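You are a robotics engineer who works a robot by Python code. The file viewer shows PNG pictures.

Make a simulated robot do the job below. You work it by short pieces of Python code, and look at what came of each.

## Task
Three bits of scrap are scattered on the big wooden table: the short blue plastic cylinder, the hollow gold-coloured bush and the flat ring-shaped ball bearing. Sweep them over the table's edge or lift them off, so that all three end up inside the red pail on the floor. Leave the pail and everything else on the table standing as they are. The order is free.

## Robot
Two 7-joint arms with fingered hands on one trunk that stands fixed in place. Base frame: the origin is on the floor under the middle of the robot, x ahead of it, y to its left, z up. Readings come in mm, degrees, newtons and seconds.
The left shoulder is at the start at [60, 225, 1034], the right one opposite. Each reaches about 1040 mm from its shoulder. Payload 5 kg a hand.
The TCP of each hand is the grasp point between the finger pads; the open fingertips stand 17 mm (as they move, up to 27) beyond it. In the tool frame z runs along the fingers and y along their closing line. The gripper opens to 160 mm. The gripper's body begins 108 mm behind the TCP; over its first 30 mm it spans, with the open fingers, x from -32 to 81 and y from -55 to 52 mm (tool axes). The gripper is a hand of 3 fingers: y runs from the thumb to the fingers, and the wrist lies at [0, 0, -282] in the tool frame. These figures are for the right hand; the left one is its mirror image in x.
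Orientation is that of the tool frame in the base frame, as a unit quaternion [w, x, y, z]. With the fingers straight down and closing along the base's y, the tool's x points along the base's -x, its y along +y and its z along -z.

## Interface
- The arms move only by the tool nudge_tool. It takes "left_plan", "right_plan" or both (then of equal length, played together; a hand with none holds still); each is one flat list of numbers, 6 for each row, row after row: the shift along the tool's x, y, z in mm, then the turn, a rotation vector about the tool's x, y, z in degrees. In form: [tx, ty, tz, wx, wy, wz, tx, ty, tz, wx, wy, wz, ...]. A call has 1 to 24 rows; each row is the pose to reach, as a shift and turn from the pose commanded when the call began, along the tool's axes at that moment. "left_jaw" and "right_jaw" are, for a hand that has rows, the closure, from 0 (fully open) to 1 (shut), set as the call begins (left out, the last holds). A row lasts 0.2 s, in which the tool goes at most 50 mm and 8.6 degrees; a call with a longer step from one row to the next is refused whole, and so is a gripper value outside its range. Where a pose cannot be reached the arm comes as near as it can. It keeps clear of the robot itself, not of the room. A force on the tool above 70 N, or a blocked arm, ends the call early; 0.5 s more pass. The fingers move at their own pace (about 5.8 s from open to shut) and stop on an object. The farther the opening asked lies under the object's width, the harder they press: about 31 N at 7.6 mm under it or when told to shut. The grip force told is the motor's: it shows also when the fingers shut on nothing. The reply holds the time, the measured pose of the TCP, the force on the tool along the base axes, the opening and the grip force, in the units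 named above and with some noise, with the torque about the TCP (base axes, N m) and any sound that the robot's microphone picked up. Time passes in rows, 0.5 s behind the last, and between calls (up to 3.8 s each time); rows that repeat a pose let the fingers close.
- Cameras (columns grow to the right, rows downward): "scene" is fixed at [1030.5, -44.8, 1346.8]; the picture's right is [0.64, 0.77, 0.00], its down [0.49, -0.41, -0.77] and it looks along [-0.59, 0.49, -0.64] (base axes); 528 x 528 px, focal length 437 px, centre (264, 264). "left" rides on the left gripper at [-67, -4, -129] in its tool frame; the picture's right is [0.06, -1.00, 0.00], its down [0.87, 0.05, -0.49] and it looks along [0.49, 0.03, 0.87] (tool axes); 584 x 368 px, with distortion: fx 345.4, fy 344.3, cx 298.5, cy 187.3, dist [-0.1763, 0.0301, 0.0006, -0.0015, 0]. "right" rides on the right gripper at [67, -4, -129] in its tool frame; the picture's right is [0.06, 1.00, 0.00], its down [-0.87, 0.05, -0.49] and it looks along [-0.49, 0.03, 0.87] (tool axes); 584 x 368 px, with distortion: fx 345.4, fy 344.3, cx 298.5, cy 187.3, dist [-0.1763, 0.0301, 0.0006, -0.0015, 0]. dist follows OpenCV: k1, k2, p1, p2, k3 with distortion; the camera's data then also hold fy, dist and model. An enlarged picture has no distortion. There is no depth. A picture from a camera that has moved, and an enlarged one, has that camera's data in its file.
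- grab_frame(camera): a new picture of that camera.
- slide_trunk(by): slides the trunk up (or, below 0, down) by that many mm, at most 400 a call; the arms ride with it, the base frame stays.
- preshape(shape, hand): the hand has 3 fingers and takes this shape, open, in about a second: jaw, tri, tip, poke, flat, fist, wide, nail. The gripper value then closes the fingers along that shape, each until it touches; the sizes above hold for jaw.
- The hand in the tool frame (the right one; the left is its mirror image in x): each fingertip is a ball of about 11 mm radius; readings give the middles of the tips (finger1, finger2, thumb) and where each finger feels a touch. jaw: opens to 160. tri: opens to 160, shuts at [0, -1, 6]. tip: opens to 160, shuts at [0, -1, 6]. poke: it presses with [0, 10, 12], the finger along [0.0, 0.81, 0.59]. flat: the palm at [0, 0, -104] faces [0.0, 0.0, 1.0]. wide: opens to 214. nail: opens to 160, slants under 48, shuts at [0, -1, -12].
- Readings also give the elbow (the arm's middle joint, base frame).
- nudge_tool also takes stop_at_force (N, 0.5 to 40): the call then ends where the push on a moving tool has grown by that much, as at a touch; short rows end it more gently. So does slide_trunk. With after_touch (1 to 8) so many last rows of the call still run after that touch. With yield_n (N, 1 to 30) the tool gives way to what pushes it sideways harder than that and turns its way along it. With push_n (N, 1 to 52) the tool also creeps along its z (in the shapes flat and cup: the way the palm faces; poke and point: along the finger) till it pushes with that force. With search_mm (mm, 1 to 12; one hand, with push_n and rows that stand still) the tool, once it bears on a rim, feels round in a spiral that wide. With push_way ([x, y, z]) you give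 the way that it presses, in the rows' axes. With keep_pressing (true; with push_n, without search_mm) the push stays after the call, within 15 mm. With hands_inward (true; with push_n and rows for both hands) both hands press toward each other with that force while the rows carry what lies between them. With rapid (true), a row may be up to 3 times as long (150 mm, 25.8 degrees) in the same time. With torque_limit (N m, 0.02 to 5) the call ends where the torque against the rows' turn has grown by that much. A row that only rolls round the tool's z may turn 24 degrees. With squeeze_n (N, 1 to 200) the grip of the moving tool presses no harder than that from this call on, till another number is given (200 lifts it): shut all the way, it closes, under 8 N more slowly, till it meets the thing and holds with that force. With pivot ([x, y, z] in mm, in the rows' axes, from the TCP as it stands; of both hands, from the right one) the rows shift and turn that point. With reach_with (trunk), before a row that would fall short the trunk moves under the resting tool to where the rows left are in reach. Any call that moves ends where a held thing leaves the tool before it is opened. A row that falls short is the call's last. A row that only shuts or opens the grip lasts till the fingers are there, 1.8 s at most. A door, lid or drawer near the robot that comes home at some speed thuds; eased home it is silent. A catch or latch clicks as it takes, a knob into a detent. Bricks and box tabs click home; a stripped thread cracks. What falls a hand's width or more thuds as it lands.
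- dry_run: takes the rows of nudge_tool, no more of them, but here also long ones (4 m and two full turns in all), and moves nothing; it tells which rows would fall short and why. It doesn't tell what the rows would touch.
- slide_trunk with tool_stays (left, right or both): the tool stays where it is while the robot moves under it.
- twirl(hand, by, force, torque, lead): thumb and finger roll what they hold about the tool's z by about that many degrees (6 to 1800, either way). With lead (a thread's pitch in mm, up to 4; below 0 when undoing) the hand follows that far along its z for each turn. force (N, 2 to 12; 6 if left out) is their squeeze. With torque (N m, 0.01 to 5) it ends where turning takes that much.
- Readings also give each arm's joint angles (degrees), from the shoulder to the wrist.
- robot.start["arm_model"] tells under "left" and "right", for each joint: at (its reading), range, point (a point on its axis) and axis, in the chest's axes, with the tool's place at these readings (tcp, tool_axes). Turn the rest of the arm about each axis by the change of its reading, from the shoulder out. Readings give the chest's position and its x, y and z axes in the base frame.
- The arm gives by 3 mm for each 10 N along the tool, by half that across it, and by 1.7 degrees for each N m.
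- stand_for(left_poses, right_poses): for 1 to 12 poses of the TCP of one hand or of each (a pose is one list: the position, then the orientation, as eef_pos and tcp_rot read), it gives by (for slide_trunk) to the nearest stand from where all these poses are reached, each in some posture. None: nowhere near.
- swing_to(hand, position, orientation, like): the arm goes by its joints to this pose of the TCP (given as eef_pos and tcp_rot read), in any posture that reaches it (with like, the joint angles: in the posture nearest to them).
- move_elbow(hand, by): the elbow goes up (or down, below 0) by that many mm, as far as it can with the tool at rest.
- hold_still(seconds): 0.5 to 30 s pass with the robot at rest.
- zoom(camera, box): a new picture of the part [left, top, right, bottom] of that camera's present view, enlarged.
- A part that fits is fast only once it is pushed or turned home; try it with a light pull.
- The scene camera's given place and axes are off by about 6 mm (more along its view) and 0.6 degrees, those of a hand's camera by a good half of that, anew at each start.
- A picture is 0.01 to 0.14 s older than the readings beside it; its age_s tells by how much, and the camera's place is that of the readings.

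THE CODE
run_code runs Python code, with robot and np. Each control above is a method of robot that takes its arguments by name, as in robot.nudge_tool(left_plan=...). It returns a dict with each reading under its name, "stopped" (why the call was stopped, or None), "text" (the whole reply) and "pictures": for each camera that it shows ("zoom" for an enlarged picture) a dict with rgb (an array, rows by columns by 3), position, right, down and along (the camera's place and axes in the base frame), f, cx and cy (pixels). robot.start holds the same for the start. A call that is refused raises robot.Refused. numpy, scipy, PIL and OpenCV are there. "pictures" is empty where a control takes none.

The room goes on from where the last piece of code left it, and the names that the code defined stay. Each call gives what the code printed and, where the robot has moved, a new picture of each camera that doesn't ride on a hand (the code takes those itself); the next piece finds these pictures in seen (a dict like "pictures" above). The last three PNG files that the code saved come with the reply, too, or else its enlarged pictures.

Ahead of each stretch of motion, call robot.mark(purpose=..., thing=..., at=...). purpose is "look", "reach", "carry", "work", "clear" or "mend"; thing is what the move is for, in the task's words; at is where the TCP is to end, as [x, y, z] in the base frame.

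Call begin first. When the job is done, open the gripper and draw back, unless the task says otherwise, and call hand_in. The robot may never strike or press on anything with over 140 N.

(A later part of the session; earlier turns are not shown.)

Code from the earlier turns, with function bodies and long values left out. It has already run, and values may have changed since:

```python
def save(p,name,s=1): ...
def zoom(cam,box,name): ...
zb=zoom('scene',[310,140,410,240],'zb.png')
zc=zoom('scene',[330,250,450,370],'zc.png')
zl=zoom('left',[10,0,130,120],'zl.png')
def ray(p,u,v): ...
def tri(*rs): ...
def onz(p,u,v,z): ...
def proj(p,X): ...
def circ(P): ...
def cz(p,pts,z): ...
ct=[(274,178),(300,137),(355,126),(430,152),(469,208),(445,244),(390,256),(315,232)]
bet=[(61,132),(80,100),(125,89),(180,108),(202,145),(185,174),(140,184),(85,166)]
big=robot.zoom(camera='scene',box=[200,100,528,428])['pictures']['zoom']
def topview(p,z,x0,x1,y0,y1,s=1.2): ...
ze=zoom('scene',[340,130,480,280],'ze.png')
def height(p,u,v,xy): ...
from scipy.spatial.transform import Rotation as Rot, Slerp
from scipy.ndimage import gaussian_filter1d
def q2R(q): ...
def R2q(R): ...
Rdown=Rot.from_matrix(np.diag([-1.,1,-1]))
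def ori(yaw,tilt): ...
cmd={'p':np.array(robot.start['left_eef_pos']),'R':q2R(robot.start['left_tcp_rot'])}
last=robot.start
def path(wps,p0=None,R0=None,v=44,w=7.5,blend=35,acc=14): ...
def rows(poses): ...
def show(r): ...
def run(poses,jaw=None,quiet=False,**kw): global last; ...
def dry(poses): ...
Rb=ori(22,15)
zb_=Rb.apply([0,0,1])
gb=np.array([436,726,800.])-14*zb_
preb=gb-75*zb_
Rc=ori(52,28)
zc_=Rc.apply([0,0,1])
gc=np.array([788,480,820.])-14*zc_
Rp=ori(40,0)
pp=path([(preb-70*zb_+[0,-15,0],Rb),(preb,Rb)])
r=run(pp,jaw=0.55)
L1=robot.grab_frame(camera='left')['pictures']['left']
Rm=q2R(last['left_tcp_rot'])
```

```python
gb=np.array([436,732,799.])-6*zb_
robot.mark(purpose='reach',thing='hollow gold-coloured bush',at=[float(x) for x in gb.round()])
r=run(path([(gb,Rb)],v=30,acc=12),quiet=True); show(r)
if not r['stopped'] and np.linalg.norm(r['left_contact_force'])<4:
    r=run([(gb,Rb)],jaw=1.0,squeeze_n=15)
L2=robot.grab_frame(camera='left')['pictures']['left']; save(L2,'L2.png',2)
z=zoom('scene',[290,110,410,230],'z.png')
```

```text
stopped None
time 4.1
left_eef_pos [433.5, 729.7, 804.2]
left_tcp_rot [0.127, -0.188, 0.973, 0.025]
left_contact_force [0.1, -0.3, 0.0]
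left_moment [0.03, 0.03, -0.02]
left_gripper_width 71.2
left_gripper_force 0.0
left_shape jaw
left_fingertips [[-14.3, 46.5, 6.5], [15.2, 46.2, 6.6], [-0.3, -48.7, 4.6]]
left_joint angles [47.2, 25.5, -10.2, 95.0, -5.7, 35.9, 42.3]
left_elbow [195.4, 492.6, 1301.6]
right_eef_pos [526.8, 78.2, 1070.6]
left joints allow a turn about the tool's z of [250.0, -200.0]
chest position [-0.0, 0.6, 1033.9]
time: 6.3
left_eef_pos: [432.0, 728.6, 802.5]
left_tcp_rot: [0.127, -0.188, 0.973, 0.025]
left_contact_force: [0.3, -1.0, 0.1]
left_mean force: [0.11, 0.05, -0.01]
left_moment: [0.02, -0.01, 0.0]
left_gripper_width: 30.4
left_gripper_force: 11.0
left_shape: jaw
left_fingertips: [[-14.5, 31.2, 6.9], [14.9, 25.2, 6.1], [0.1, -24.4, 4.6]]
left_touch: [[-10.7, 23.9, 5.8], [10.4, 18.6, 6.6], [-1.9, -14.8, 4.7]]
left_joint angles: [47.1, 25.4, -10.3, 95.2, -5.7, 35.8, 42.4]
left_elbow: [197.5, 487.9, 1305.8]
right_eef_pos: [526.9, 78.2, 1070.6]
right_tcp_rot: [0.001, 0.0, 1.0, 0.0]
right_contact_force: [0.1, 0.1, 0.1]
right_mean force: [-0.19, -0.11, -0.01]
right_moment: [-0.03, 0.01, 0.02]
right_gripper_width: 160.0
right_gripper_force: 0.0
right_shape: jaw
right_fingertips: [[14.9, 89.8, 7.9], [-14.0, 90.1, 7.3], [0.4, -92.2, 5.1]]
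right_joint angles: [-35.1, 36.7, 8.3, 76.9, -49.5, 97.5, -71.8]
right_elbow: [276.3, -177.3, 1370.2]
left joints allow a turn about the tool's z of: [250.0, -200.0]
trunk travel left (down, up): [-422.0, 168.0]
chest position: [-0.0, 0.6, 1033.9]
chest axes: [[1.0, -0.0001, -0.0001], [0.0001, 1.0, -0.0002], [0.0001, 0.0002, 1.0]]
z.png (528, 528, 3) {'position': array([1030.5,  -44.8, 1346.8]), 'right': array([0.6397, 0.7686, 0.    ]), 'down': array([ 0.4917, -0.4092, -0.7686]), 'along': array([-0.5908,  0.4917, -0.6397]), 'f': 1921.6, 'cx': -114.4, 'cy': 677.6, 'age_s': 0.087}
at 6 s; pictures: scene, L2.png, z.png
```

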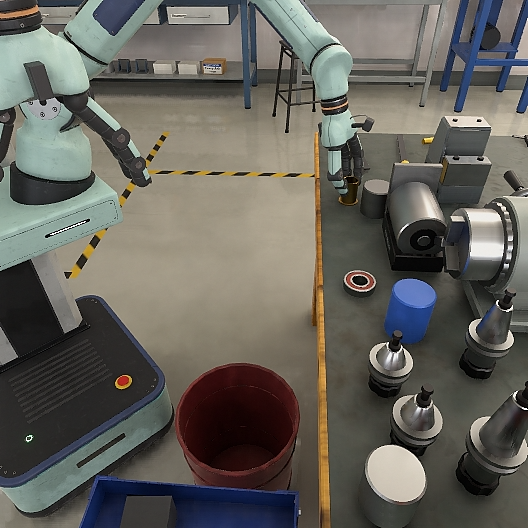

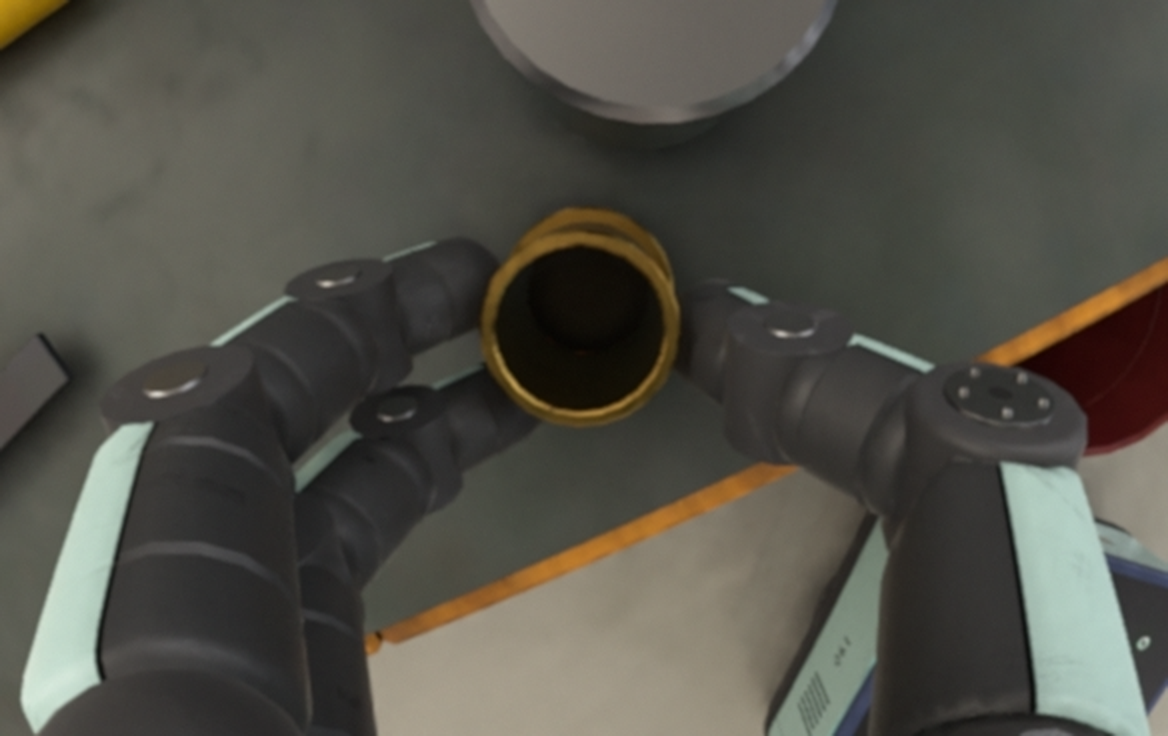

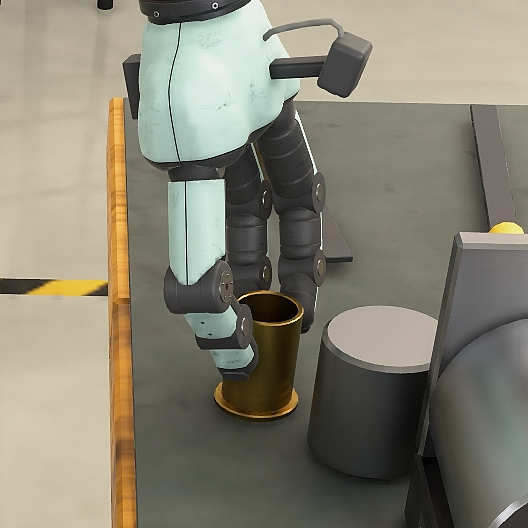

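```python
def sync(): cmd['p']=np.array(last['left_eef_pos']);cmd['R']=q2R(last['left_tcp_rot'])
sync()
Rp=ori(35,6); drop=np.array([528,296,300.])
pp=path([((422,722,868),Rb),((412,585,860),ori(25,13)),((495,370,730),ori(32,8)),((525,298,540),Rp),(drop,Rp)],v=47,blend=25)
print(len(pp),[p.round() for p,_ in pp]); dry(pp)
robot.mark(purpose='carry',thing='hollow gold-coloured bush',at=[float(x) for x in drop])
r=run(pp)
L3=robot.grab_frame(camera='left')['pictures']['left']; save(L3,'L3.png',2)
```

```text
23 [array([430., 727., 816.]), array([426., 723., 840.]), array([421., 704., 863.]), array([418., 662., 864.]), array([415., 618., 861.]), array([418., 575., 852.]), array([430., 538., 831.]), array([444., 501., 809.]), array([459., 464., 787.]), array([473., 427., 765.]), array([487., 391., 741.]), array([497., 364., 710.]), array([505., 347., 669.]), array([511., 331., 628.]), array([518., 315., 586.]), array([523., 302., 543.]), array([525., 298., 499.]), array([526., 297., 453.]), array([527., 297., 408.]), array([527., 297., 365.]), array([528., 296., 332.]), array([528., 296., 311.]), array([528., 296., 300.])]
every row is in reach
left fingertips at the last pose, as now bent (base frame): [[527.0, 331.0, 298.0], [506.0, 309.0, 295.0], [547.0, 277.0, 298.0]]
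time: 11.4
left_eef_pos: [532.9, 296.2, 301.7]
left_tcp_rot: [0.05, -0.299, 0.953, 0.014]
left_contact_force: [0.0, -1.0, -2.8]
left_moment: [-0.01, 0.04, 0.0]
left_gripper_width: 29.1
left_gripper_force: 14.4
left_shape: jaw
left_fingertips: [[-14.5, 31.2, 6.9], [14.9, 25.2, 6.1], [-0.1, -23.7, 5.1]]
left_touch: [[-11.8, 24.6, 4.8], [10.4, 18.4, 8.1], [-1.9, -14.9, 4.8]]
left_joint angles: [6.9, 97.1, -23.6, 77.5, -9.7, -2.0, 132.2]
left_elbow: [448.1, 252.5, 933.6]
right_eef_pos: [527.0, 78.2, 1070.5]
right_tcp_rot: [0.001, 0.0, 1.0, 0.0]
right_contact_force: [-0.2, -0.1, -0.3]
right_moment: [0.01, 0.0, 0.03]
right_gripper_width: 160.0
right_gripper_force: 0.0
right_shape: jaw
right_fingertips: [[14.9, 89.8, 7.9], [-14.0, 90.1, 7.3], [0.4, -92.2, 5.1]]
right_joint angles: [-35.1, 36.7, 8.3, 77.0, -49.5, 97.4, -71.7]
right_elbow: [276.3, -177.3, 1370.2]
left joints allow a turn about the tool's z of: [360.0, -140.0]
trunk travel left (down, up): [-422.0, 168.0]
chest position: [0.1, 0.6, 1034.3]
chest axes: [[1.0, 0.0, -0.0002], [0.0, 1.0, -0.0001], [0.0002, 0.0001, 1.0]]
at 11 s; pictures: scene, L3.png
```

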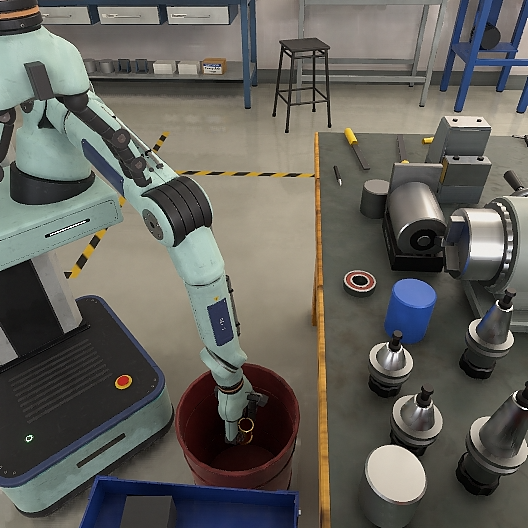

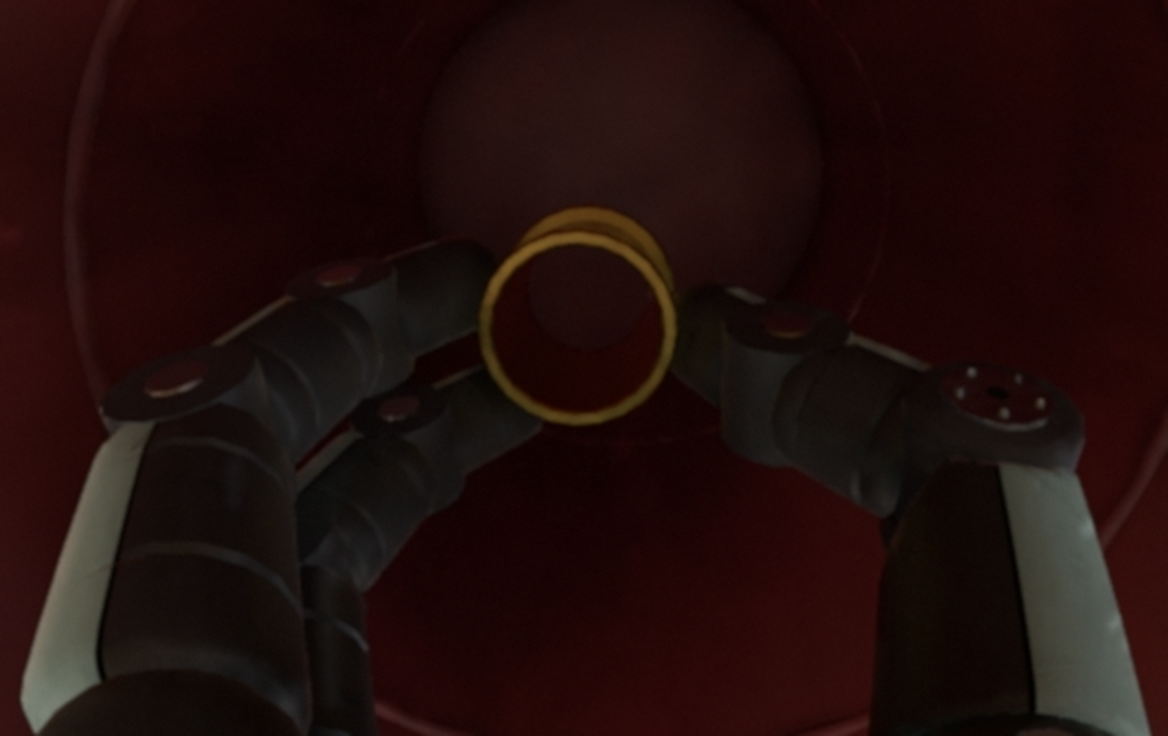

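```python
sync()
robot.mark(purpose='clear',thing='hollow gold-coloured bush',at=[float(x) for x in cmd['p']])
r=robot.nudge_tool(left_plan=[0]*6,left_jaw=0.68); last=r; print(r['text'])
L4=robot.grab_frame(camera='left')['pictures']['left']; save(L4,'L4.png',1.5)
Rc=ori(57,25); zc_=Rc.apply([0,0,1]); gc=np.array([788,483,820.])-6*zc_; prec=gc-95*zc_
if not r.get('left_touch') and r['left_gripper_width']>45:
    sync()
    pp=path([((524,302,540),Rp),((500,370,750),ori(38,8)),((570,405,905),ori(46,16)),(prec,Rc)],v=47,blend=40)
    print(len(pp),[p.round() for p,_ in pp]); d=robot.dry_run(left_plan=rows(pp));print(d['text'])
    if d['text'].startswith('every'):
        robot.mark(purpose='reach',thing='short blue plastic cylinder',at=[float(x) for x in gc.round()])
        r=run(pp,jaw=0.41)
        L5=robot.grab_frame(camera='left')['pictures']['left']; save(L5,'L5.png',2)
```

```text
time: 13.0
left_eef_pos: [532.9, 296.2, 301.6]
left_tcp_rot: [0.051, -0.299, 0.953, 0.015]
left_contact_force: [-0.3, -0.6, 0.8]
left_mean force: [-0.09, -0.02, -0.93]
left_moment: [-0.01, 0.0, -0.01]
left_gripper_width: 51.4
left_gripper_force: 0.1
left_shape: jaw
left_fingertips: [[-14.9, 38.3, 6.7], [15.2, 34.8, 6.0], [-0.1, -38.4, 4.7]]
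left_joint angles: [6.9, 97.1, -23.7, 77.5, -9.6, -2.0, 132.2]
left_elbow: [448.1, 252.5, 933.6]
right_eef_pos: [526.9, 78.2, 1070.5]
right_tcp_rot: [0.001, 0.0, 1.0, 0.0]
right_contact_force: [-0.2, -0.4, -0.1]
right_mean force: [0.15, 0.4, -0.12]
right_moment: [-0.01, -0.01, -0.01]
right_gripper_width: 160.0
right_gripper_force: 0.1
right_shape: jaw
right_fingertips: [[14.9, 89.8, 7.9], [-14.0, 90.1, 7.3], [0.4, -92.2, 5.1]]
right_joint angles: [-35.1, 36.7, 8.3, 77.0, -49.5, 97.4, -71.7]
right_elbow: [276.3, -177.3, 1370.2]
left joints allow a turn about the tool's z of: [360.0, -140.0]
trunk travel left (down, up): [-422.0, 168.0]
chest position: [-0.0, 0.5, 1034.3]
chest axes: [[1.0, 0.0, -0.0001], [0.0, 1.0, -0.0001], [0.0001, 0.0001, 1.0]]
heard: thud
21 [array([532., 297., 315.]), array([531., 297., 343.]), array([530., 298., 384.]), array([528., 299., 429.]), array([526., 301., 475.]), array([524., 304., 521.]), array([521., 312., 565.]), array([516., 324., 609.]), array([511., 338., 652.]), array([507., 352., 696.]), array([507., 365., 738.]), array([516., 376., 780.]), array([533., 386., 821.]), array([552., 395., 861.]), array([578., 405., 890.]), array([615., 414., 904.]), array([658., 424., 908.]), array([701., 433., 909.]), array([733., 440., 910.]), array([754., 445., 911.]), array([765., 447., 912.])]
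every row is in reach
left fingertips at the last pose, as now bent (base frame): [[741.0, 484.0, 912.0], [727.0, 460.0, 901.0], [797.0, 431.0, 908.0]]
time: 17.7
left_eef_pos: [761.8, 449.6, 910.0]
left_tcp_rot: [0.188, -0.466, 0.858, 0.104]
left_contact_force: [-0.5, 0.5, 0.2]
left_moment: [0.0, 0.02, -0.04]
left_gripper_width: 93.9
left_gripper_force: 0.1
left_shape: jaw
left_fingertips: [[-15.9, 57.3, 7.2], [14.6, 58.3, 6.8], [-0.1, -58.8, 4.7]]
left_joint angles: [-15.9, 49.3, -43.3, 69.8, -22.1, 55.0, 124.9]
left_elbow: [375.3, 248.9, 1282.8]
right_eef_pos: [526.8, 78.3, 1070.7]
right_tcp_rot: [0.001, 0.0, 1.0, 0.0]
right_contact_force: [0.2, 0.0, -0.3]
right_moment: [0.04, 0.04, -0.03]
right_gripper_width: 160.0
right_gripper_force: 0.1
right_shape: jaw
right_fingertips: [[14.9, 89.8, 7.9], [-14.0, 90.1, 7.3], [0.4, -92.2, 5.1]]
right_joint angles: [-35.1, 36.7, 8.3, 77.0, -49.5, 97.4, -71.7]
right_elbow: [276.3, -177.3, 1370.2]
left joints allow a turn about the tool's z of: [310.0, -70.0]
trunk travel left (down, up): [-422.0, 168.0]
chest position: [-0.1, 0.6, 1034.3]
chest axes: [[1.0, 0.0, 0.0], [0.0, 1.0, -0.0002], [0.0, 0.0002, 1.0]]
at 18 s; pictures: scene, L4.png, L5.png
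```

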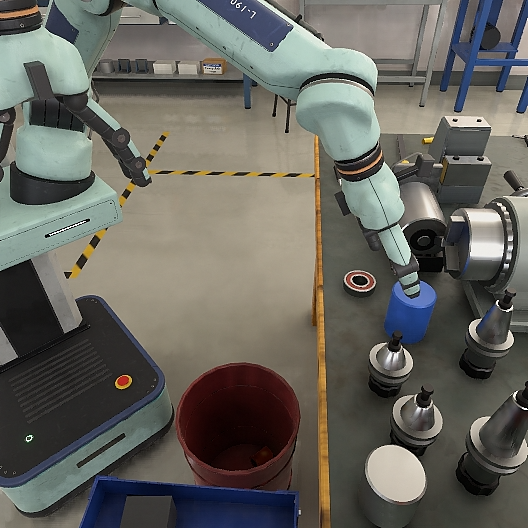

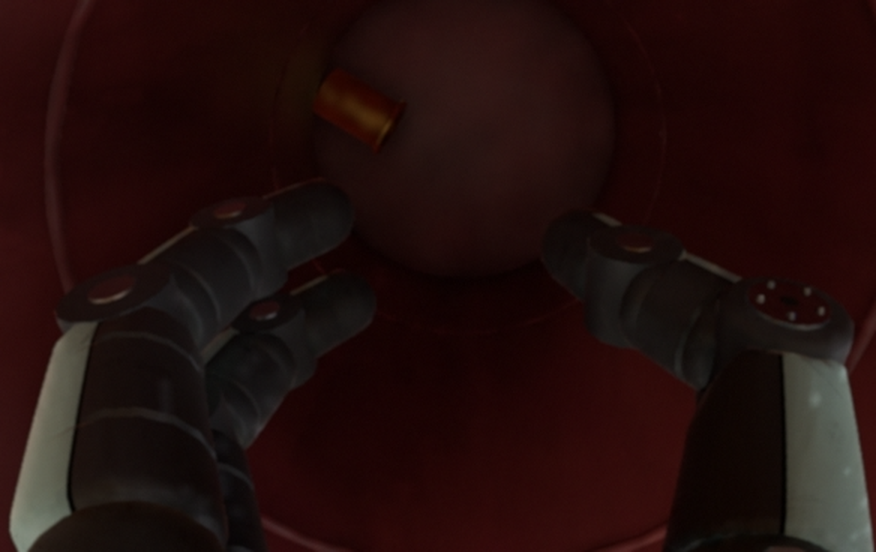

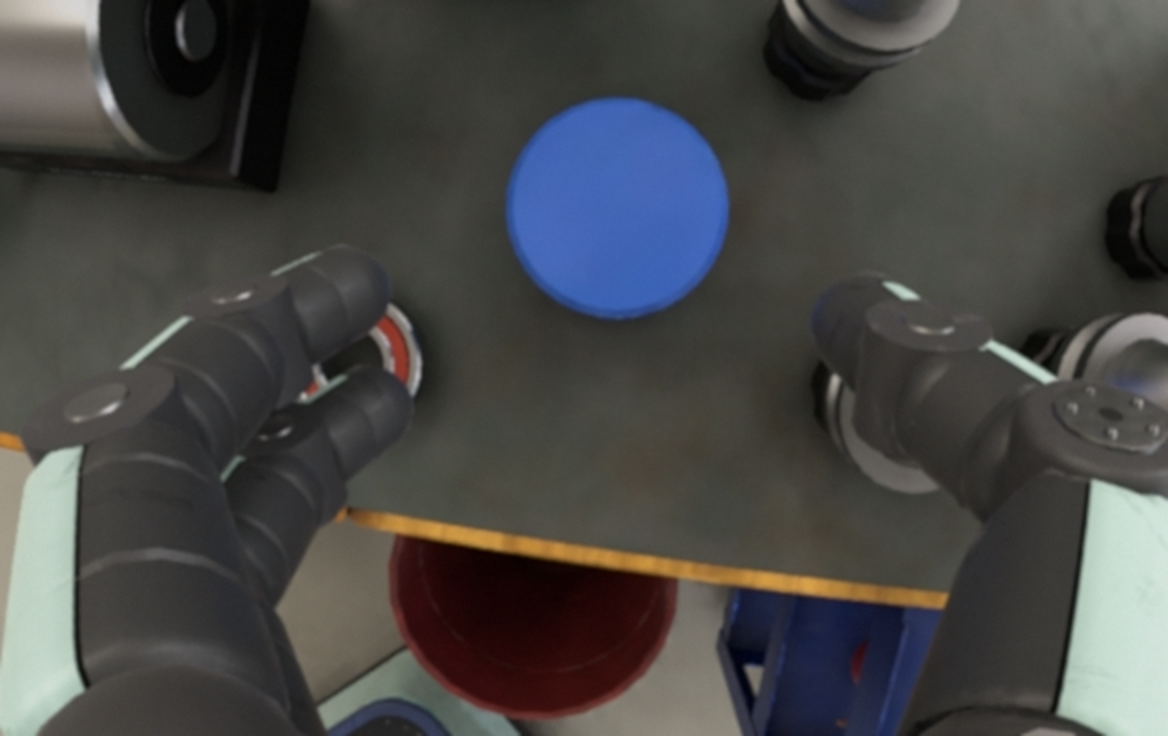

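```python
print(L5['position'])
pts=[(507/2,208/2),(618/2,97/2),(730/2,208/2),(618/2,319/2)]
for z in(840,845,850): print(z,cz(L5,pts,z),cz(zc,ct,z))
print('roller corner',tri(ray(L5,275/2,191/2),ray(ze,400/2,988/2)))
print('edge notch',tri(ray(L5,347/2,509/2),ray(big,397/2,598/2)))
print('roller axle',tri(ray(L5,200/2,25/2),ray(ze,627/2,783/2)))
for z in(772,776,780): print('bear',z,cz(L5,[(392/2,303/2),(414/2,328/2),(423/2,365/2),(415/2,396/2)],z),cz(zc,bet,z))
print(proj(L5,[(754,568,896),(804,535,865),(795,558,849)])*2)
print(robot.zoom(camera='left',box=[130,130,230,220])['pictures']['zoom']['rgb'].shape)
```

```text
[ 768.7  455.8 1056. ]
840 [7.895e+02 4.833e+02 3.490e+01 1.000e-01] [7.822e+02 4.902e+02 3.580e+01 2.000e-01]
845 [7.890e+02 4.826e+02 3.410e+01 1.000e-01] [7.846e+02 4.849e+02 3.540e+01 2.000e-01]
850 [7.886e+02 4.820e+02 3.330e+01 1.000e-01] [7.871e+02 4.796e+02 3.510e+01 2.000e-01]
roller corner (array([679.7, 588.7, 767.4]), [2.3, 2.3])
edge notch (array([614.2, 457.7, 754.7]), [2.0, 2.0])
roller axle (array([716.2, 612.5, 851.9]), [1.6, 1.6])
bear 772 [668.2 506.5  30.1   0. ] [6.599e+02 5.090e+02 3.140e+01 3.000e-01]
bear 776 [669.6 505.8  29.7   0. ] [6.625e+02 5.052e+02 3.110e+01 3.000e-01]
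bear 780 [671.  505.1  29.3   0. ] [6.651e+02 5.013e+02 3.090e+01 3.000e-01]
[[299.1377906   -8.07105307]
 [550.72438431  17.86877911]
 [488.15944152   1.15586818]]
(372, 584, 3)
at 18 s; pictures: 035_zoom.png
```

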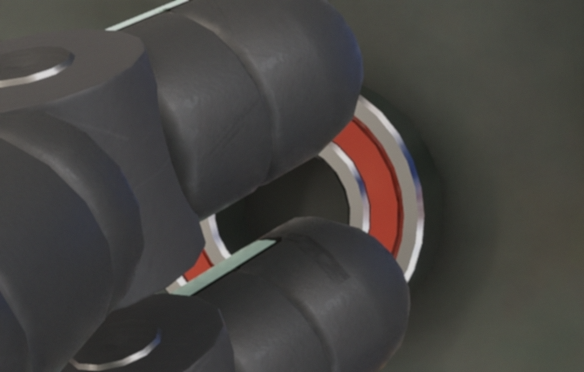

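```python
sync()
gc=np.array([788.5,483,814.])-6*zc_
robot.mark(purpose='reach',thing='short blue plastic cylinder',at=[float(x) for x in gc.round()])
r=run(path([(gc,Rc)],v=30,acc=12),quiet=True); show(r); print(gc)
if not r['stopped'] and np.linalg.norm(r['left_contact_force'])<4 and not r.get('left_touch'):
    r=robot.nudge_tool(left_plan=[0]*6,left_jaw=1.0,squeeze_n=22); last=r; print(r['text'])
L6=robot.grab_frame(camera='left')['pictures']['left']; save(L6,'L6.png',2)
z=zoom('scene',[320,200,500,380],'z.png')
```

```text
stopped None
time 19.3
left_eef_pos [789.6, 481.8, 819.1]
left_tcp_rot [0.192, -0.467, 0.857, 0.102]
left_contact_force [-0.3, -0.5, 0.2]
left_moment [-0.02, -0.02, -0.02]
left_gripper_width 93.9
left_gripper_force 0.1
left_shape jaw
left_fingertips [[-15.9, 57.3, 7.2], [14.6, 58.3, 6.8], [-0.1, -58.8, 4.7]]
left_joint angles [-7.0, 57.8, -38.9, 63.7, -19.5, 48.4, 126.9]
left_elbow [418.3, 270.7, 1218.9]
right_eef_pos [526.8, 78.1, 1070.7]
left joints allow a turn about the tool's z of [320.0, -70.0]
chest position [-0.1, 0.5, 1034.1]
[787.11895359 480.87337501 819.43784672]
time: 21.8
left_eef_pos: [789.7, 481.8, 818.7]
left_tcp_rot: [0.191, -0.466, 0.857, 0.102]
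left_contact_force: [0.2, -0.4, -1.6]
left_mean force: [-0.41, 0.0, 0.05]
left_moment: [-0.02, 0.01, -0.03]
left_gripper_width: 61.3
left_gripper_force: 22.0
left_shape: jaw
left_fingertips: [[-15.3, 41.0, 5.6], [15.3, 42.0, 6.5], [0.7, -42.1, 4.8]]
left_touch: [[-11.9, 34.0, 4.7], [13.0, 34.4, 7.4], [-0.8, -34.5, 5.0]]
left_joint angles: [-7.0, 57.8, -38.9, 63.6, -19.5, 48.5, 126.8]
left_elbow: [417.0, 273.2, 1215.6]
right_eef_pos: [527.1, 78.2, 1070.5]
right_tcp_rot: [0.001, 0.0, 1.0, 0.0]
right_contact_force: [-0.1, 0.4, 0.0]
right_mean force: [0.06, 0.06, 0.01]
right_moment: [0.01, -0.04, 0.02]
right_gripper_width: 160.0
right_gripper_force: 0.0
right_shape: jaw
right_fingertips: [[14.9, 89.8, 7.9], [-14.0, 90.1, 7.3], [0.4, -92.2, 5.1]]
right_joint angles: [-35.1, 36.7, 8.3, 77.0, -49.5, 97.5, -71.8]
right_elbow: [276.3, -177.3, 1370.2]
left joints allow a turn about the tool's z of: [320.0, -70.0]
trunk travel left (down, up): [-422.0, 168.0]
chest position: [0.2, 0.6, 1034.1]
chest axes: [[1.0, -0.0001, -0.0003], [0.0001, 1.0, -0.0002], [0.0003, 0.0002, 1.0]]
z.png (528, 528, 3) {'position': array([1030.5,  -44.8, 1346.8]), 'right': array([0.6397, 0.7686, 0.    ]), 'down': array([ 0.4917, -0.4092, -0.7686]), 'along': array([-0.5908,  0.4917, -0.6397]), 'f': 1281.1, 'cx': -164.3, 'cy': 187.7, 'age_s': 0.075}
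at 22 s; pictures: scene, L6.png, z.png
```

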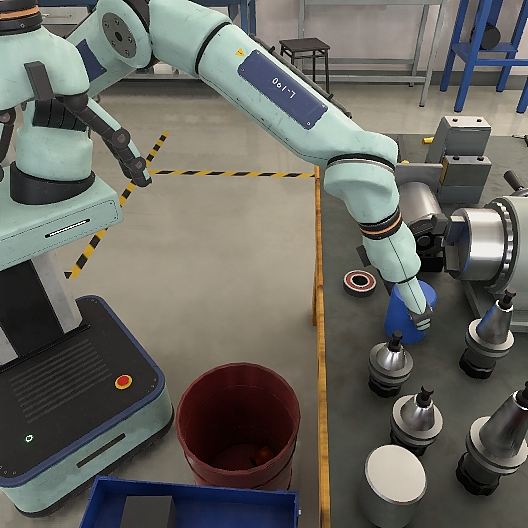

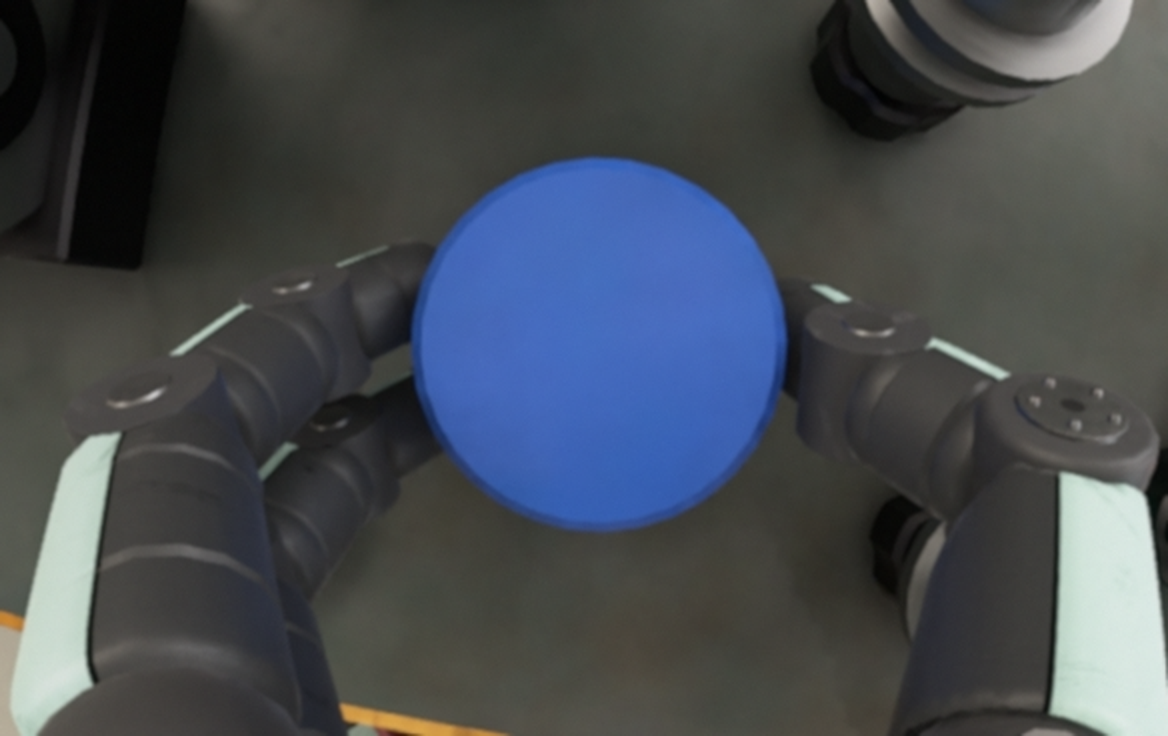

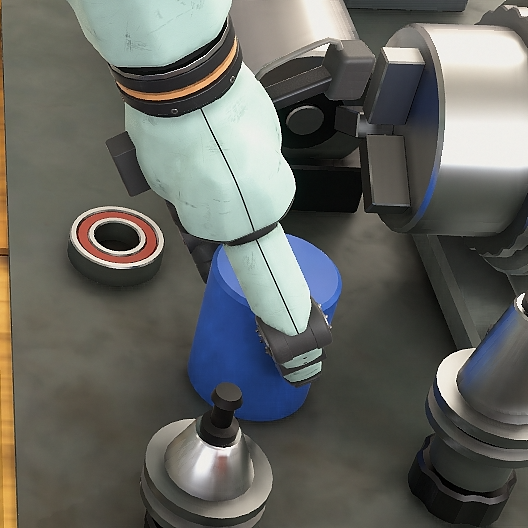

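```python
sync()
Rp=ori(42,7); drop=np.array([526,292,300.])
pp=path([((777,472,900),Rc),((570,412,885),ori(50,16)),((503,370,745),ori(45,9)),((522,302,540),Rp),(drop,Rp)],v=47,blend=28)
print(len(pp),[p.round() for p,_ in pp]); d=robot.dry_run(left_plan=rows(pp));print(d['text'])
if d['text'].startswith('every'):
    robot.mark(purpose='carry',thing='short blue plastic cylinder',at=[float(x) for x in drop])
    r=run(pp)
    L7=robot.grab_frame(camera='left')['pictures']['left']; save(L7,'L7.png',1.5)
```

```text
23 [array([788., 480., 832.]), array([783., 477., 858.]), array([769., 471., 887.]), array([734., 460., 896.]), array([691., 447., 894.]), array([648., 435., 891.]), array([605., 422., 886.]), array([570., 410., 871.]), array([547., 398., 837.]), array([528., 386., 797.]), array([512., 374., 758.]), array([507., 360., 716.]), array([510., 346., 673.]), array([514., 332., 630.]), array([518., 318., 587.]), array([521., 306., 544.]), array([523., 301., 499.]), array([523., 298., 454.]), array([524., 297., 408.]), array([525., 295., 365.]), array([525., 293., 332.]), array([526., 292., 311.]), array([526., 292., 300.])]
every row is in reach
left fingertips at the last pose, as now bent (base frame): [[511.0, 331.0, 299.0], [489.0, 311.0, 295.0], [555.0, 260.0, 298.0]]
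time: 26.9
left_eef_pos: [526.3, 291.3, 302.5]
left_tcp_rot: [0.057, -0.359, 0.931, 0.022]
left_contact_force: [0.6, 0.8, -4.1]
left_moment: [0.02, -0.03, 0.02]
left_gripper_width: 61.3
left_gripper_force: 21.4
left_shape: jaw
left_fingertips: [[-15.3, 41.0, 5.6], [15.3, 42.0, 6.5], [0.7, -42.1, 4.8]]
left_touch: [[-12.0, 34.2, 5.0], [12.6, 34.3, 7.3], [-0.7, -34.1, 4.6]]
left_joint angles: [4.0, 97.6, -25.4, 79.7, -5.7, -4.0, 139.7]
left_elbow: [452.2, 236.0, 931.1]
right_eef_pos: [527.1, 78.2, 1070.5]
right_tcp_rot: [0.001, 0.0, 1.0, 0.0]
right_contact_force: [1.2, 0.6, -0.3]
right_moment: [0.0, 0.01, 0.01]
right_gripper_width: 160.0
right_gripper_force: 0.1
right_shape: jaw
right_fingertips: [[14.9, 89.8, 7.9], [-14.0, 90.1, 7.3], [0.4, -92.2, 5.1]]
right_joint angles: [-35.2, 36.6, 8.2, 76.5, -49.7, 98.1, -72.1]
right_elbow: [276.9, -173.7, 1367.5]
left joints allow a turn about the tool's z of: [360.0, -150.0]
trunk travel left (down, up): [-422.0, 168.0]
chest position: [1.0, 0.8, 1029.3]
chest axes: [[1.0, 0.0, -0.0002], [0.0, 1.0, -0.0001], [0.0002, 0.0001, 1.0]]
at 27 s; pictures: scene, L7.png
```

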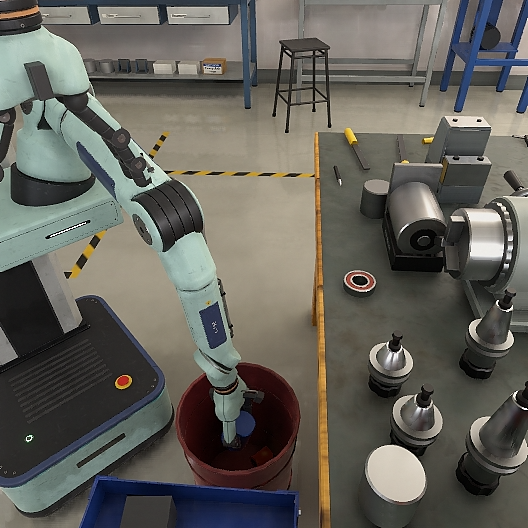

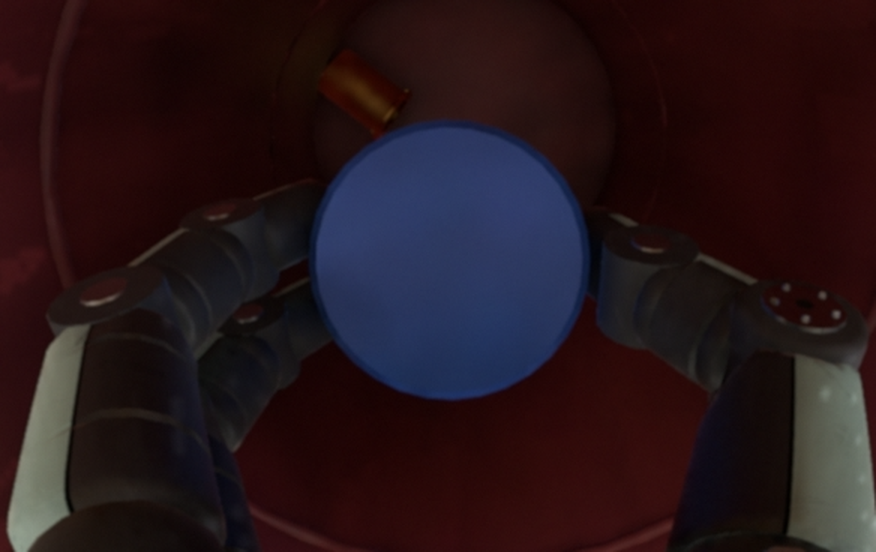

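```python
sync()
robot.mark(purpose='clear',thing='short blue plastic cylinder',at=[float(x) for x in cmd['p']])
r=robot.nudge_tool(left_plan=[0]*6,left_jaw=0.49); last=r; print(r['text'])
L8=robot.grab_frame(camera='left')['pictures']['left']; save(L8,'L8.png',1.5)
Re=ori(50,0); pree=np.array([667,504,838.])
if not r.get('left_touch') and r['left_gripper_width']>75:
    sync()
    pp=path([((518,318,520),Rp),((495,410,740),ori(44,4)),((560,455,885),ori(47,2)),((655,498,890),Re),(pree,Re)],v=47,blend=30)
    print(len(pp),[p.round() for p,_ in pp]); d=robot.dry_run(left_plan=rows(pp));print(d['text'])
    if d['text'].startswith('every'):
        robot.mark(purpose='reach',thing='flat ring-shaped ball bearing',at=[668.,505.,781.])
        r=run(pp)
        L9=robot.grab_frame(camera='left')['pictures']['left']; save(L9,'L9.png',2)
```

```text
time: 28.8
left_eef_pos: [526.8, 291.4, 303.6]
left_tcp_rot: [0.057, -0.359, 0.931, 0.022]
left_contact_force: [0.2, 0.3, -0.4]
left_mean force: [0.03, -0.02, -1.0]
left_moment: [-0.02, 0.02, 0.0]
left_gripper_width: 80.7
left_gripper_force: 0.1
left_shape: jaw
left_fingertips: [[-15.2, 50.0, 6.1], [14.8, 50.9, 6.1], [-0.4, -51.7, 5.0]]
left_joint angles: [4.0, 97.7, -25.4, 79.5, -5.7, -3.9, 139.6]
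left_elbow: [452.2, 236.0, 931.1]
right_eef_pos: [526.9, 78.2, 1070.5]
right_tcp_rot: [0.001, 0.0, 1.0, 0.0]
right_contact_force: [-1.2, -0.1, 0.7]
right_mean force: [-0.03, -0.01, 0.08]
right_moment: [0.01, -0.05, -0.02]
right_gripper_width: 160.0
right_gripper_force: 0.0
right_shape: jaw
right_fingertips: [[14.9, 89.8, 7.9], [-14.0, 90.1, 7.3], [0.4, -92.2, 5.1]]
right_joint angles: [-35.2, 36.6, 8.2, 76.5, -49.7, 98.1, -72.1]
right_elbow: [276.9, -173.7, 1367.5]
left joints allow a turn about the tool's z of: [360.0, -150.0]
trunk travel left (down, up): [-422.0, 168.0]
chest position: [0.9, 0.7, 1029.3]
chest axes: [[1.0, 0.0, -0.0001], [0.0, 1.0, -0.0001], [0.0001, 0.0001, 1.0]]
heard: thud
20 [array([526., 293., 317.]), array([525., 296., 344.]), array([524., 301., 384.]), array([522., 307., 429.]), array([520., 313., 474.]), array([517., 321., 519.]), array([514., 336., 561.]), array([509., 353., 603.]), array([505., 370., 645.]), array([501., 388., 687.]), array([499., 404., 728.]), array([509., 419., 769.]), array([526., 431., 809.]), array([544., 444., 848.]), array([569., 458., 877.]), array([605., 475., 886.]), array([640., 491., 882.]), array([657., 499., 865.]), array([664., 503., 848.]), array([667., 504., 838.])]
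every row is in reach
left fingertips at the last pose, as now bent (base frame): [[637.0, 547.0, 831.0], [617.0, 524.0, 831.0], [706.0, 470.0, 833.0]]
time: 33.2
left_eef_pos: [667.2, 502.7, 836.5]
left_tcp_rot: [0.0, -0.421, 0.907, 0.001]
left_contact_force: [0.2, -0.1, -0.6]
left_moment: [0.0, -0.01, -0.03]
left_gripper_width: 80.8
left_gripper_force: 0.0
left_shape: jaw
left_fingertips: [[-15.2, 50.0, 6.1], [14.8, 50.9, 6.1], [-0.4, -51.7, 5.0]]
left_joint angles: [8.7, 45.3, -22.9, 67.2, -22.8, 72.3, 96.8]
left_elbow: [363.0, 372.8, 1254.0]
right_eef_pos: [527.0, 78.2, 1070.5]
right_tcp_rot: [0.001, 0.0, 1.0, 0.0]
right_contact_force: [-0.3, -0.4, -0.9]
right_moment: [-0.01, 0.02, -0.02]
right_gripper_width: 160.0
right_gripper_force: 0.1
right_shape: jaw
right_fingertips: [[14.9, 89.8, 7.9], [-14.0, 90.1, 7.3], [0.4, -92.2, 5.1]]
right_joint angles: [-35.1, 36.7, 8.3, 76.9, -49.5, 97.5, -71.8]
right_elbow: [279.4, -176.1, 1368.6]
left joints allow a turn about the tool's z of: [290.0, -120.0]
trunk travel left (down, up): [-422.0, 168.0]
chest position: [-0.4, -0.9, 1032.7]
chest axes: [[1.0, 0.0, -0.0002], [0.0, 1.0, -0.0002], [0.0002, 0.0002, 1.0]]
at 33 s; pictures: scene, L8.png, L9.png
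```

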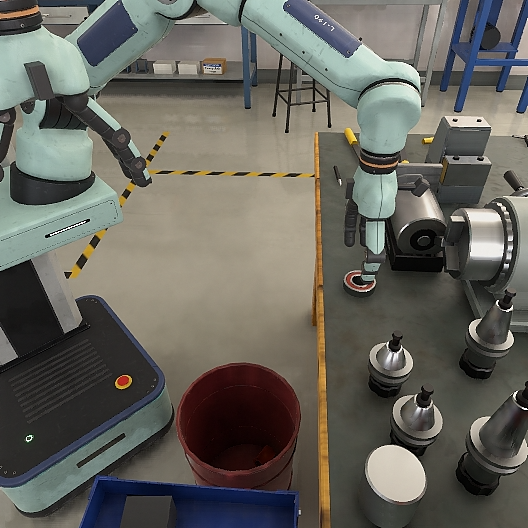

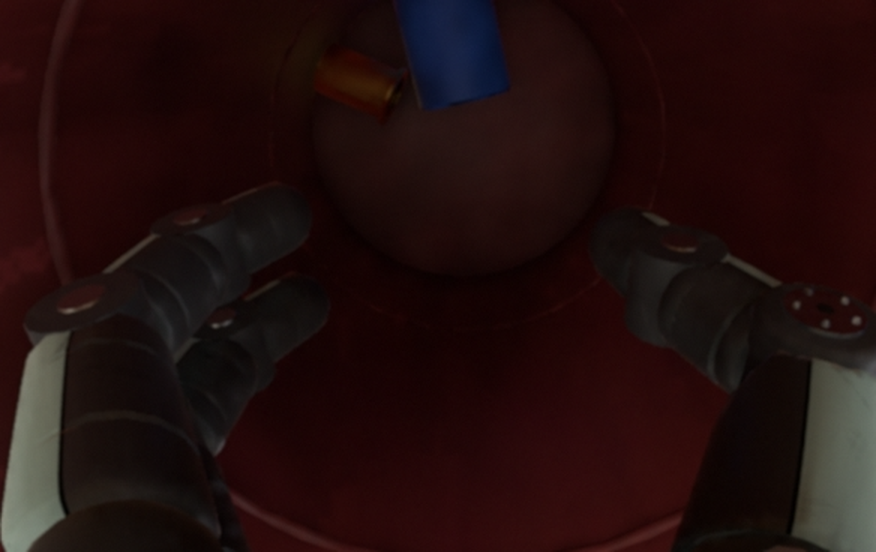

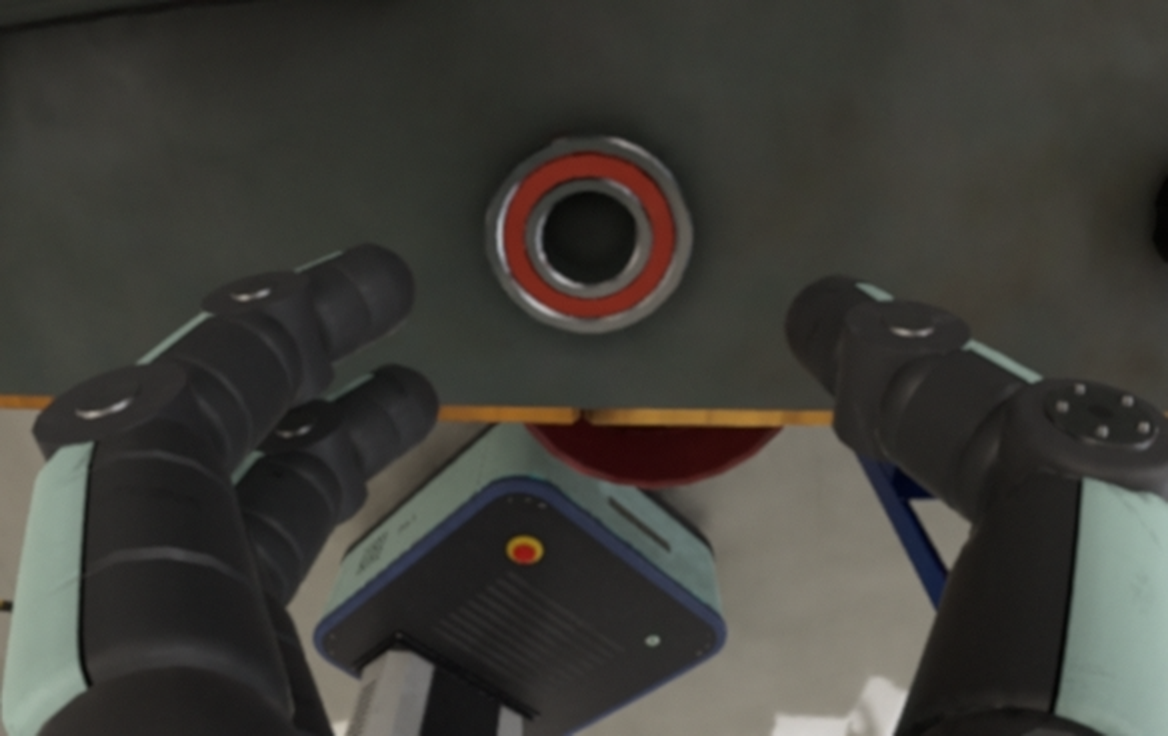

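```python
print(L9['position'])
zz=zoom('left',[220,55,370,180],'zz.png')
pts=[(485/2,230/2),(590/2,136/2),(693/2,236/2),(590/2,334/2)]
for z in(770,774,778,782): print(z,cz(L9,pts,z),cz(zc,bet,z))
print(tri(ray(L9,589/2,238/2),ray(zc,131,136)))
z=zoom('scene',[330,150,490,310],'z.png')
```

```text
[713.4 551.5 966.9]
zz.png (372, 584, 3) {'position': array([713.4, 551.5, 966.9]), 'right': array([ 0.7217, -0.6921, -0.0048]), 'down': array([-0.6003, -0.6294,  0.4934]), 'along': array([-0.3445, -0.3532, -0.8698]), 'f': 985.3, 'cx': 302.0, 'cy': 392.9, 'age_s': 0.087}
770 [665.4 506.3  31.    0. ] [6.586e+02 5.110e+02 3.150e+01 3.000e-01]
774 [666.4 507.2  30.3   0. ] [6.612e+02 5.071e+02 3.120e+01 3.000e-01]
778 [667.4 508.1  29.7   0. ] [6.638e+02 5.032e+02 3.100e+01 3.000e-01]
782 [668.3 509.   29.1   0. ] [6.664e+02 4.994e+02 3.080e+01 3.000e-01]
(array([664.3, 506.7, 773.9]), [2.8, 2.8])
z.png (528, 528, 3) {'position': array([1030.5,  -44.8, 1346.8]), 'right': array([0.6397, 0.7686, 0.    ]), 'down': array([ 0.4917, -0.4092, -0.7686]), 'along': array([-0.5908,  0.4917, -0.6397]), 'f': 1441.2, 'cx': -217.8, 'cy': 376.2, 'age_s': 0.1}
at 33 s; pictures: zz.png, z.png
```

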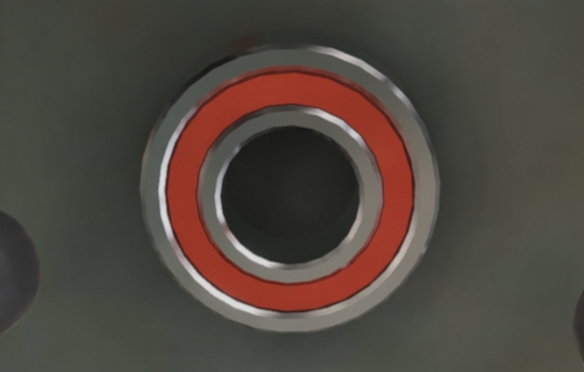

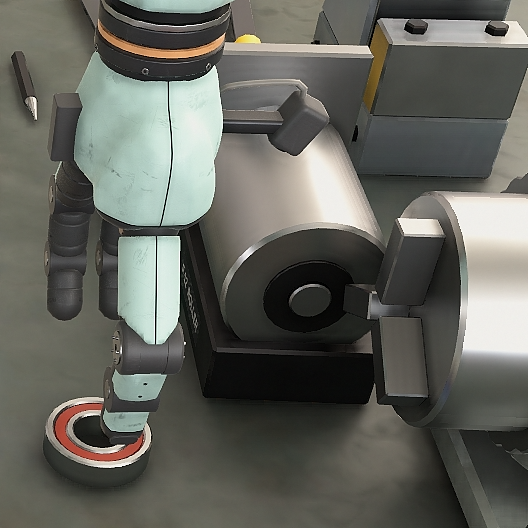

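```python
sync()
robot.mark(purpose='reach',thing='flat ring-shaped ball bearing',at=[666.,506.,777.])
ps=[(np.array([666.3,506.3,z]),Re) for z in (812,792,786,783,781,779,777,775,773,771,769)]
r=run(ps,stop_at_force=3)
L10=robot.grab_frame(camera='left')['pictures']['left']; save(L10,'L10.png',2)
z=zoom('scene',[320,190,470,340],'z.png')
```

```text
time: 37.5
left_eef_pos: [665.5, 506.6, 773.1]
left_tcp_rot: [0.0, -0.425, 0.905, 0.002]
left_contact_force: [0.5, -0.8, 0.6]
left_moment: [0.02, 0.03, 0.02]
left_gripper_width: 80.9
left_gripper_force: 0.0
left_shape: jaw
left_fingertips: [[-15.2, 50.0, 6.1], [14.8, 50.9, 6.1], [-0.4, -51.7, 5.0]]
left_touch: [[-14.4, 53.2, 18.3], -, -]
left_joint angles: [11.2, 49.8, -22.4, 68.5, -19.4, 64.8, 98.8]
left_elbow: [381.0, 379.7, 1226.7]
right_eef_pos: [526.9, 78.2, 1070.5]
right_tcp_rot: [0.001, 0.0, 1.0, 0.0]
right_contact_force: [-0.2, -0.5, 0.5]
right_moment: [-0.01, 0.0, 0.02]
right_gripper_width: 160.0
right_gripper_force: 0.1
right_shape: jaw
right_fingertips: [[14.9, 89.8, 7.9], [-14.0, 90.1, 7.3], [0.4, -92.2, 5.1]]
right_joint angles: [-35.1, 36.7, 8.3, 76.9, -49.6, 97.5, -71.8]
right_elbow: [277.2, -177.9, 1370.6]
left joints allow a turn about the tool's z of: [290.0, -120.0]
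trunk travel left (down, up): [-422.0, 168.0]
chest position: [-0.5, -1.0, 1032.7]
chest axes: [[1.0, 0.0, -0.0001], [0.0, 1.0, -0.0001], [0.0001, 0.0001, 1.0]]
stopped in row 11 (left hand): the force on the tool changed by as much as was asked; the commanded pose now lies on the row's line, as far along as the tool got
z.png (528, 528, 3) {'position': array([1030.5,  -44.8, 1346.8]), 'right': array([0.6397, 0.7686, 0.    ]), 'down': array([ 0.4917, -0.4092, -0.7686]), 'along': array([-0.5908,  0.4917, -0.6397]), 'f': 1537.3, 'cx': -197.1, 'cy': 260.5, 'age_s': 0.076}
at 37 s; pictures: scene, L10.png, z.png
```

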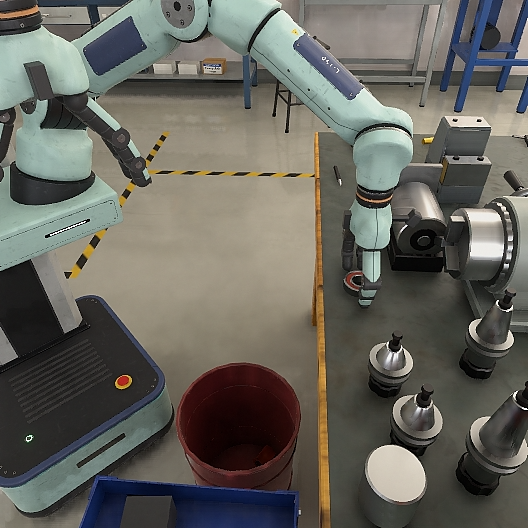

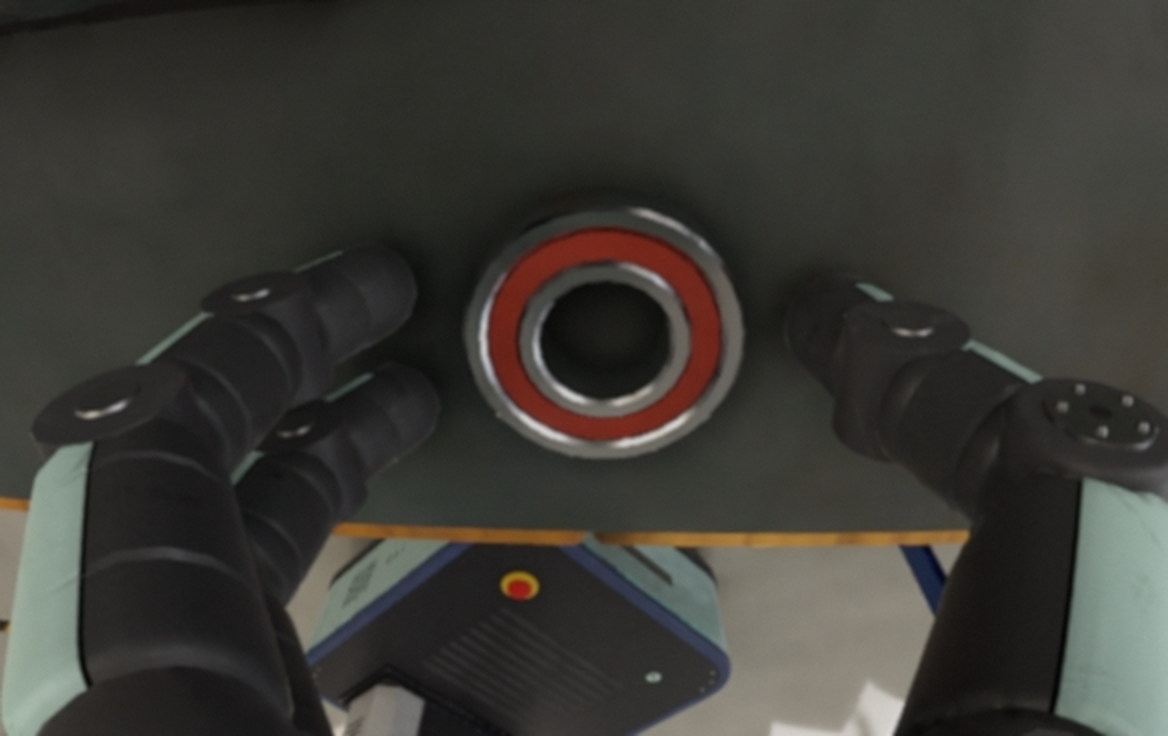

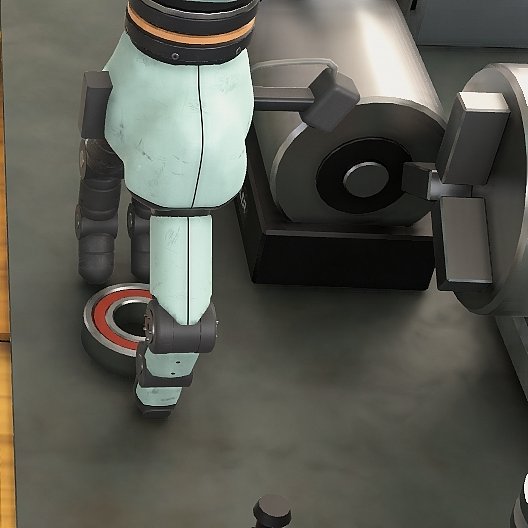

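```python
r=robot.nudge_tool(left_plan=[0]*6,left_jaw=1.0,squeeze_n=15); last=r; print(r['text'])
L11=robot.grab_frame(camera='left')['pictures']['left']; save(L11,'L11.png',2)
```

```text
time: 39.7
left_eef_pos: [664.4, 506.5, 774.2]
left_tcp_rot: [0.001, -0.426, 0.905, -0.001]
left_contact_force: [-0.2, 0.8, 1.1]
left_mean force: [-0.42, 0.07, 0.84]
left_moment: [0.06, 0.04, 0.04]
left_gripper_width: 50.1
left_gripper_force: 15.2
left_shape: jaw
left_fingertips: [[-15.2, 35.3, 5.1], [14.5, 32.8, 6.1], [0.2, -38.7, 5.3]]
left_touch: [[-13.3, 29.5, 8.2], [10.9, 26.5, 7.2], [-1.6, -28.2, 4.8]]
left_joint angles: [11.3, 49.5, -22.2, 68.9, -19.2, 64.4, 98.9]
left_elbow: [379.5, 380.2, 1226.8]
right_eef_pos: [526.8, 78.1, 1070.6]
right_tcp_rot: [0.001, 0.0, 1.0, 0.0]
right_contact_force: [0.0, 0.6, 0.3]
right_mean force: [0.06, -0.07, -0.05]
right_moment: [0.02, -0.02, 0.02]
right_gripper_width: 160.0
right_gripper_force: 0.1
right_shape: jaw
right_fingertips: [[14.9, 89.8, 7.9], [-14.0, 90.1, 7.3], [0.4, -92.2, 5.1]]
right_joint angles: [-35.1, 36.7, 8.3, 76.9, -49.6, 97.5, -71.8]
right_elbow: [278.1, -177.8, 1371.4]
left joints allow a turn about the tool's z of: [290.0, -120.0]
trunk travel left (down, up): [-422.0, 168.0]
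chest position: [-0.6, -1.0, 1032.8]
chest axes: [[1.0, 0.0, 0.0], [0.0, 1.0, -0.0001], [0.0, 0.0001, 1.0]]
at 40 s; pictures: scene, L11.png
```

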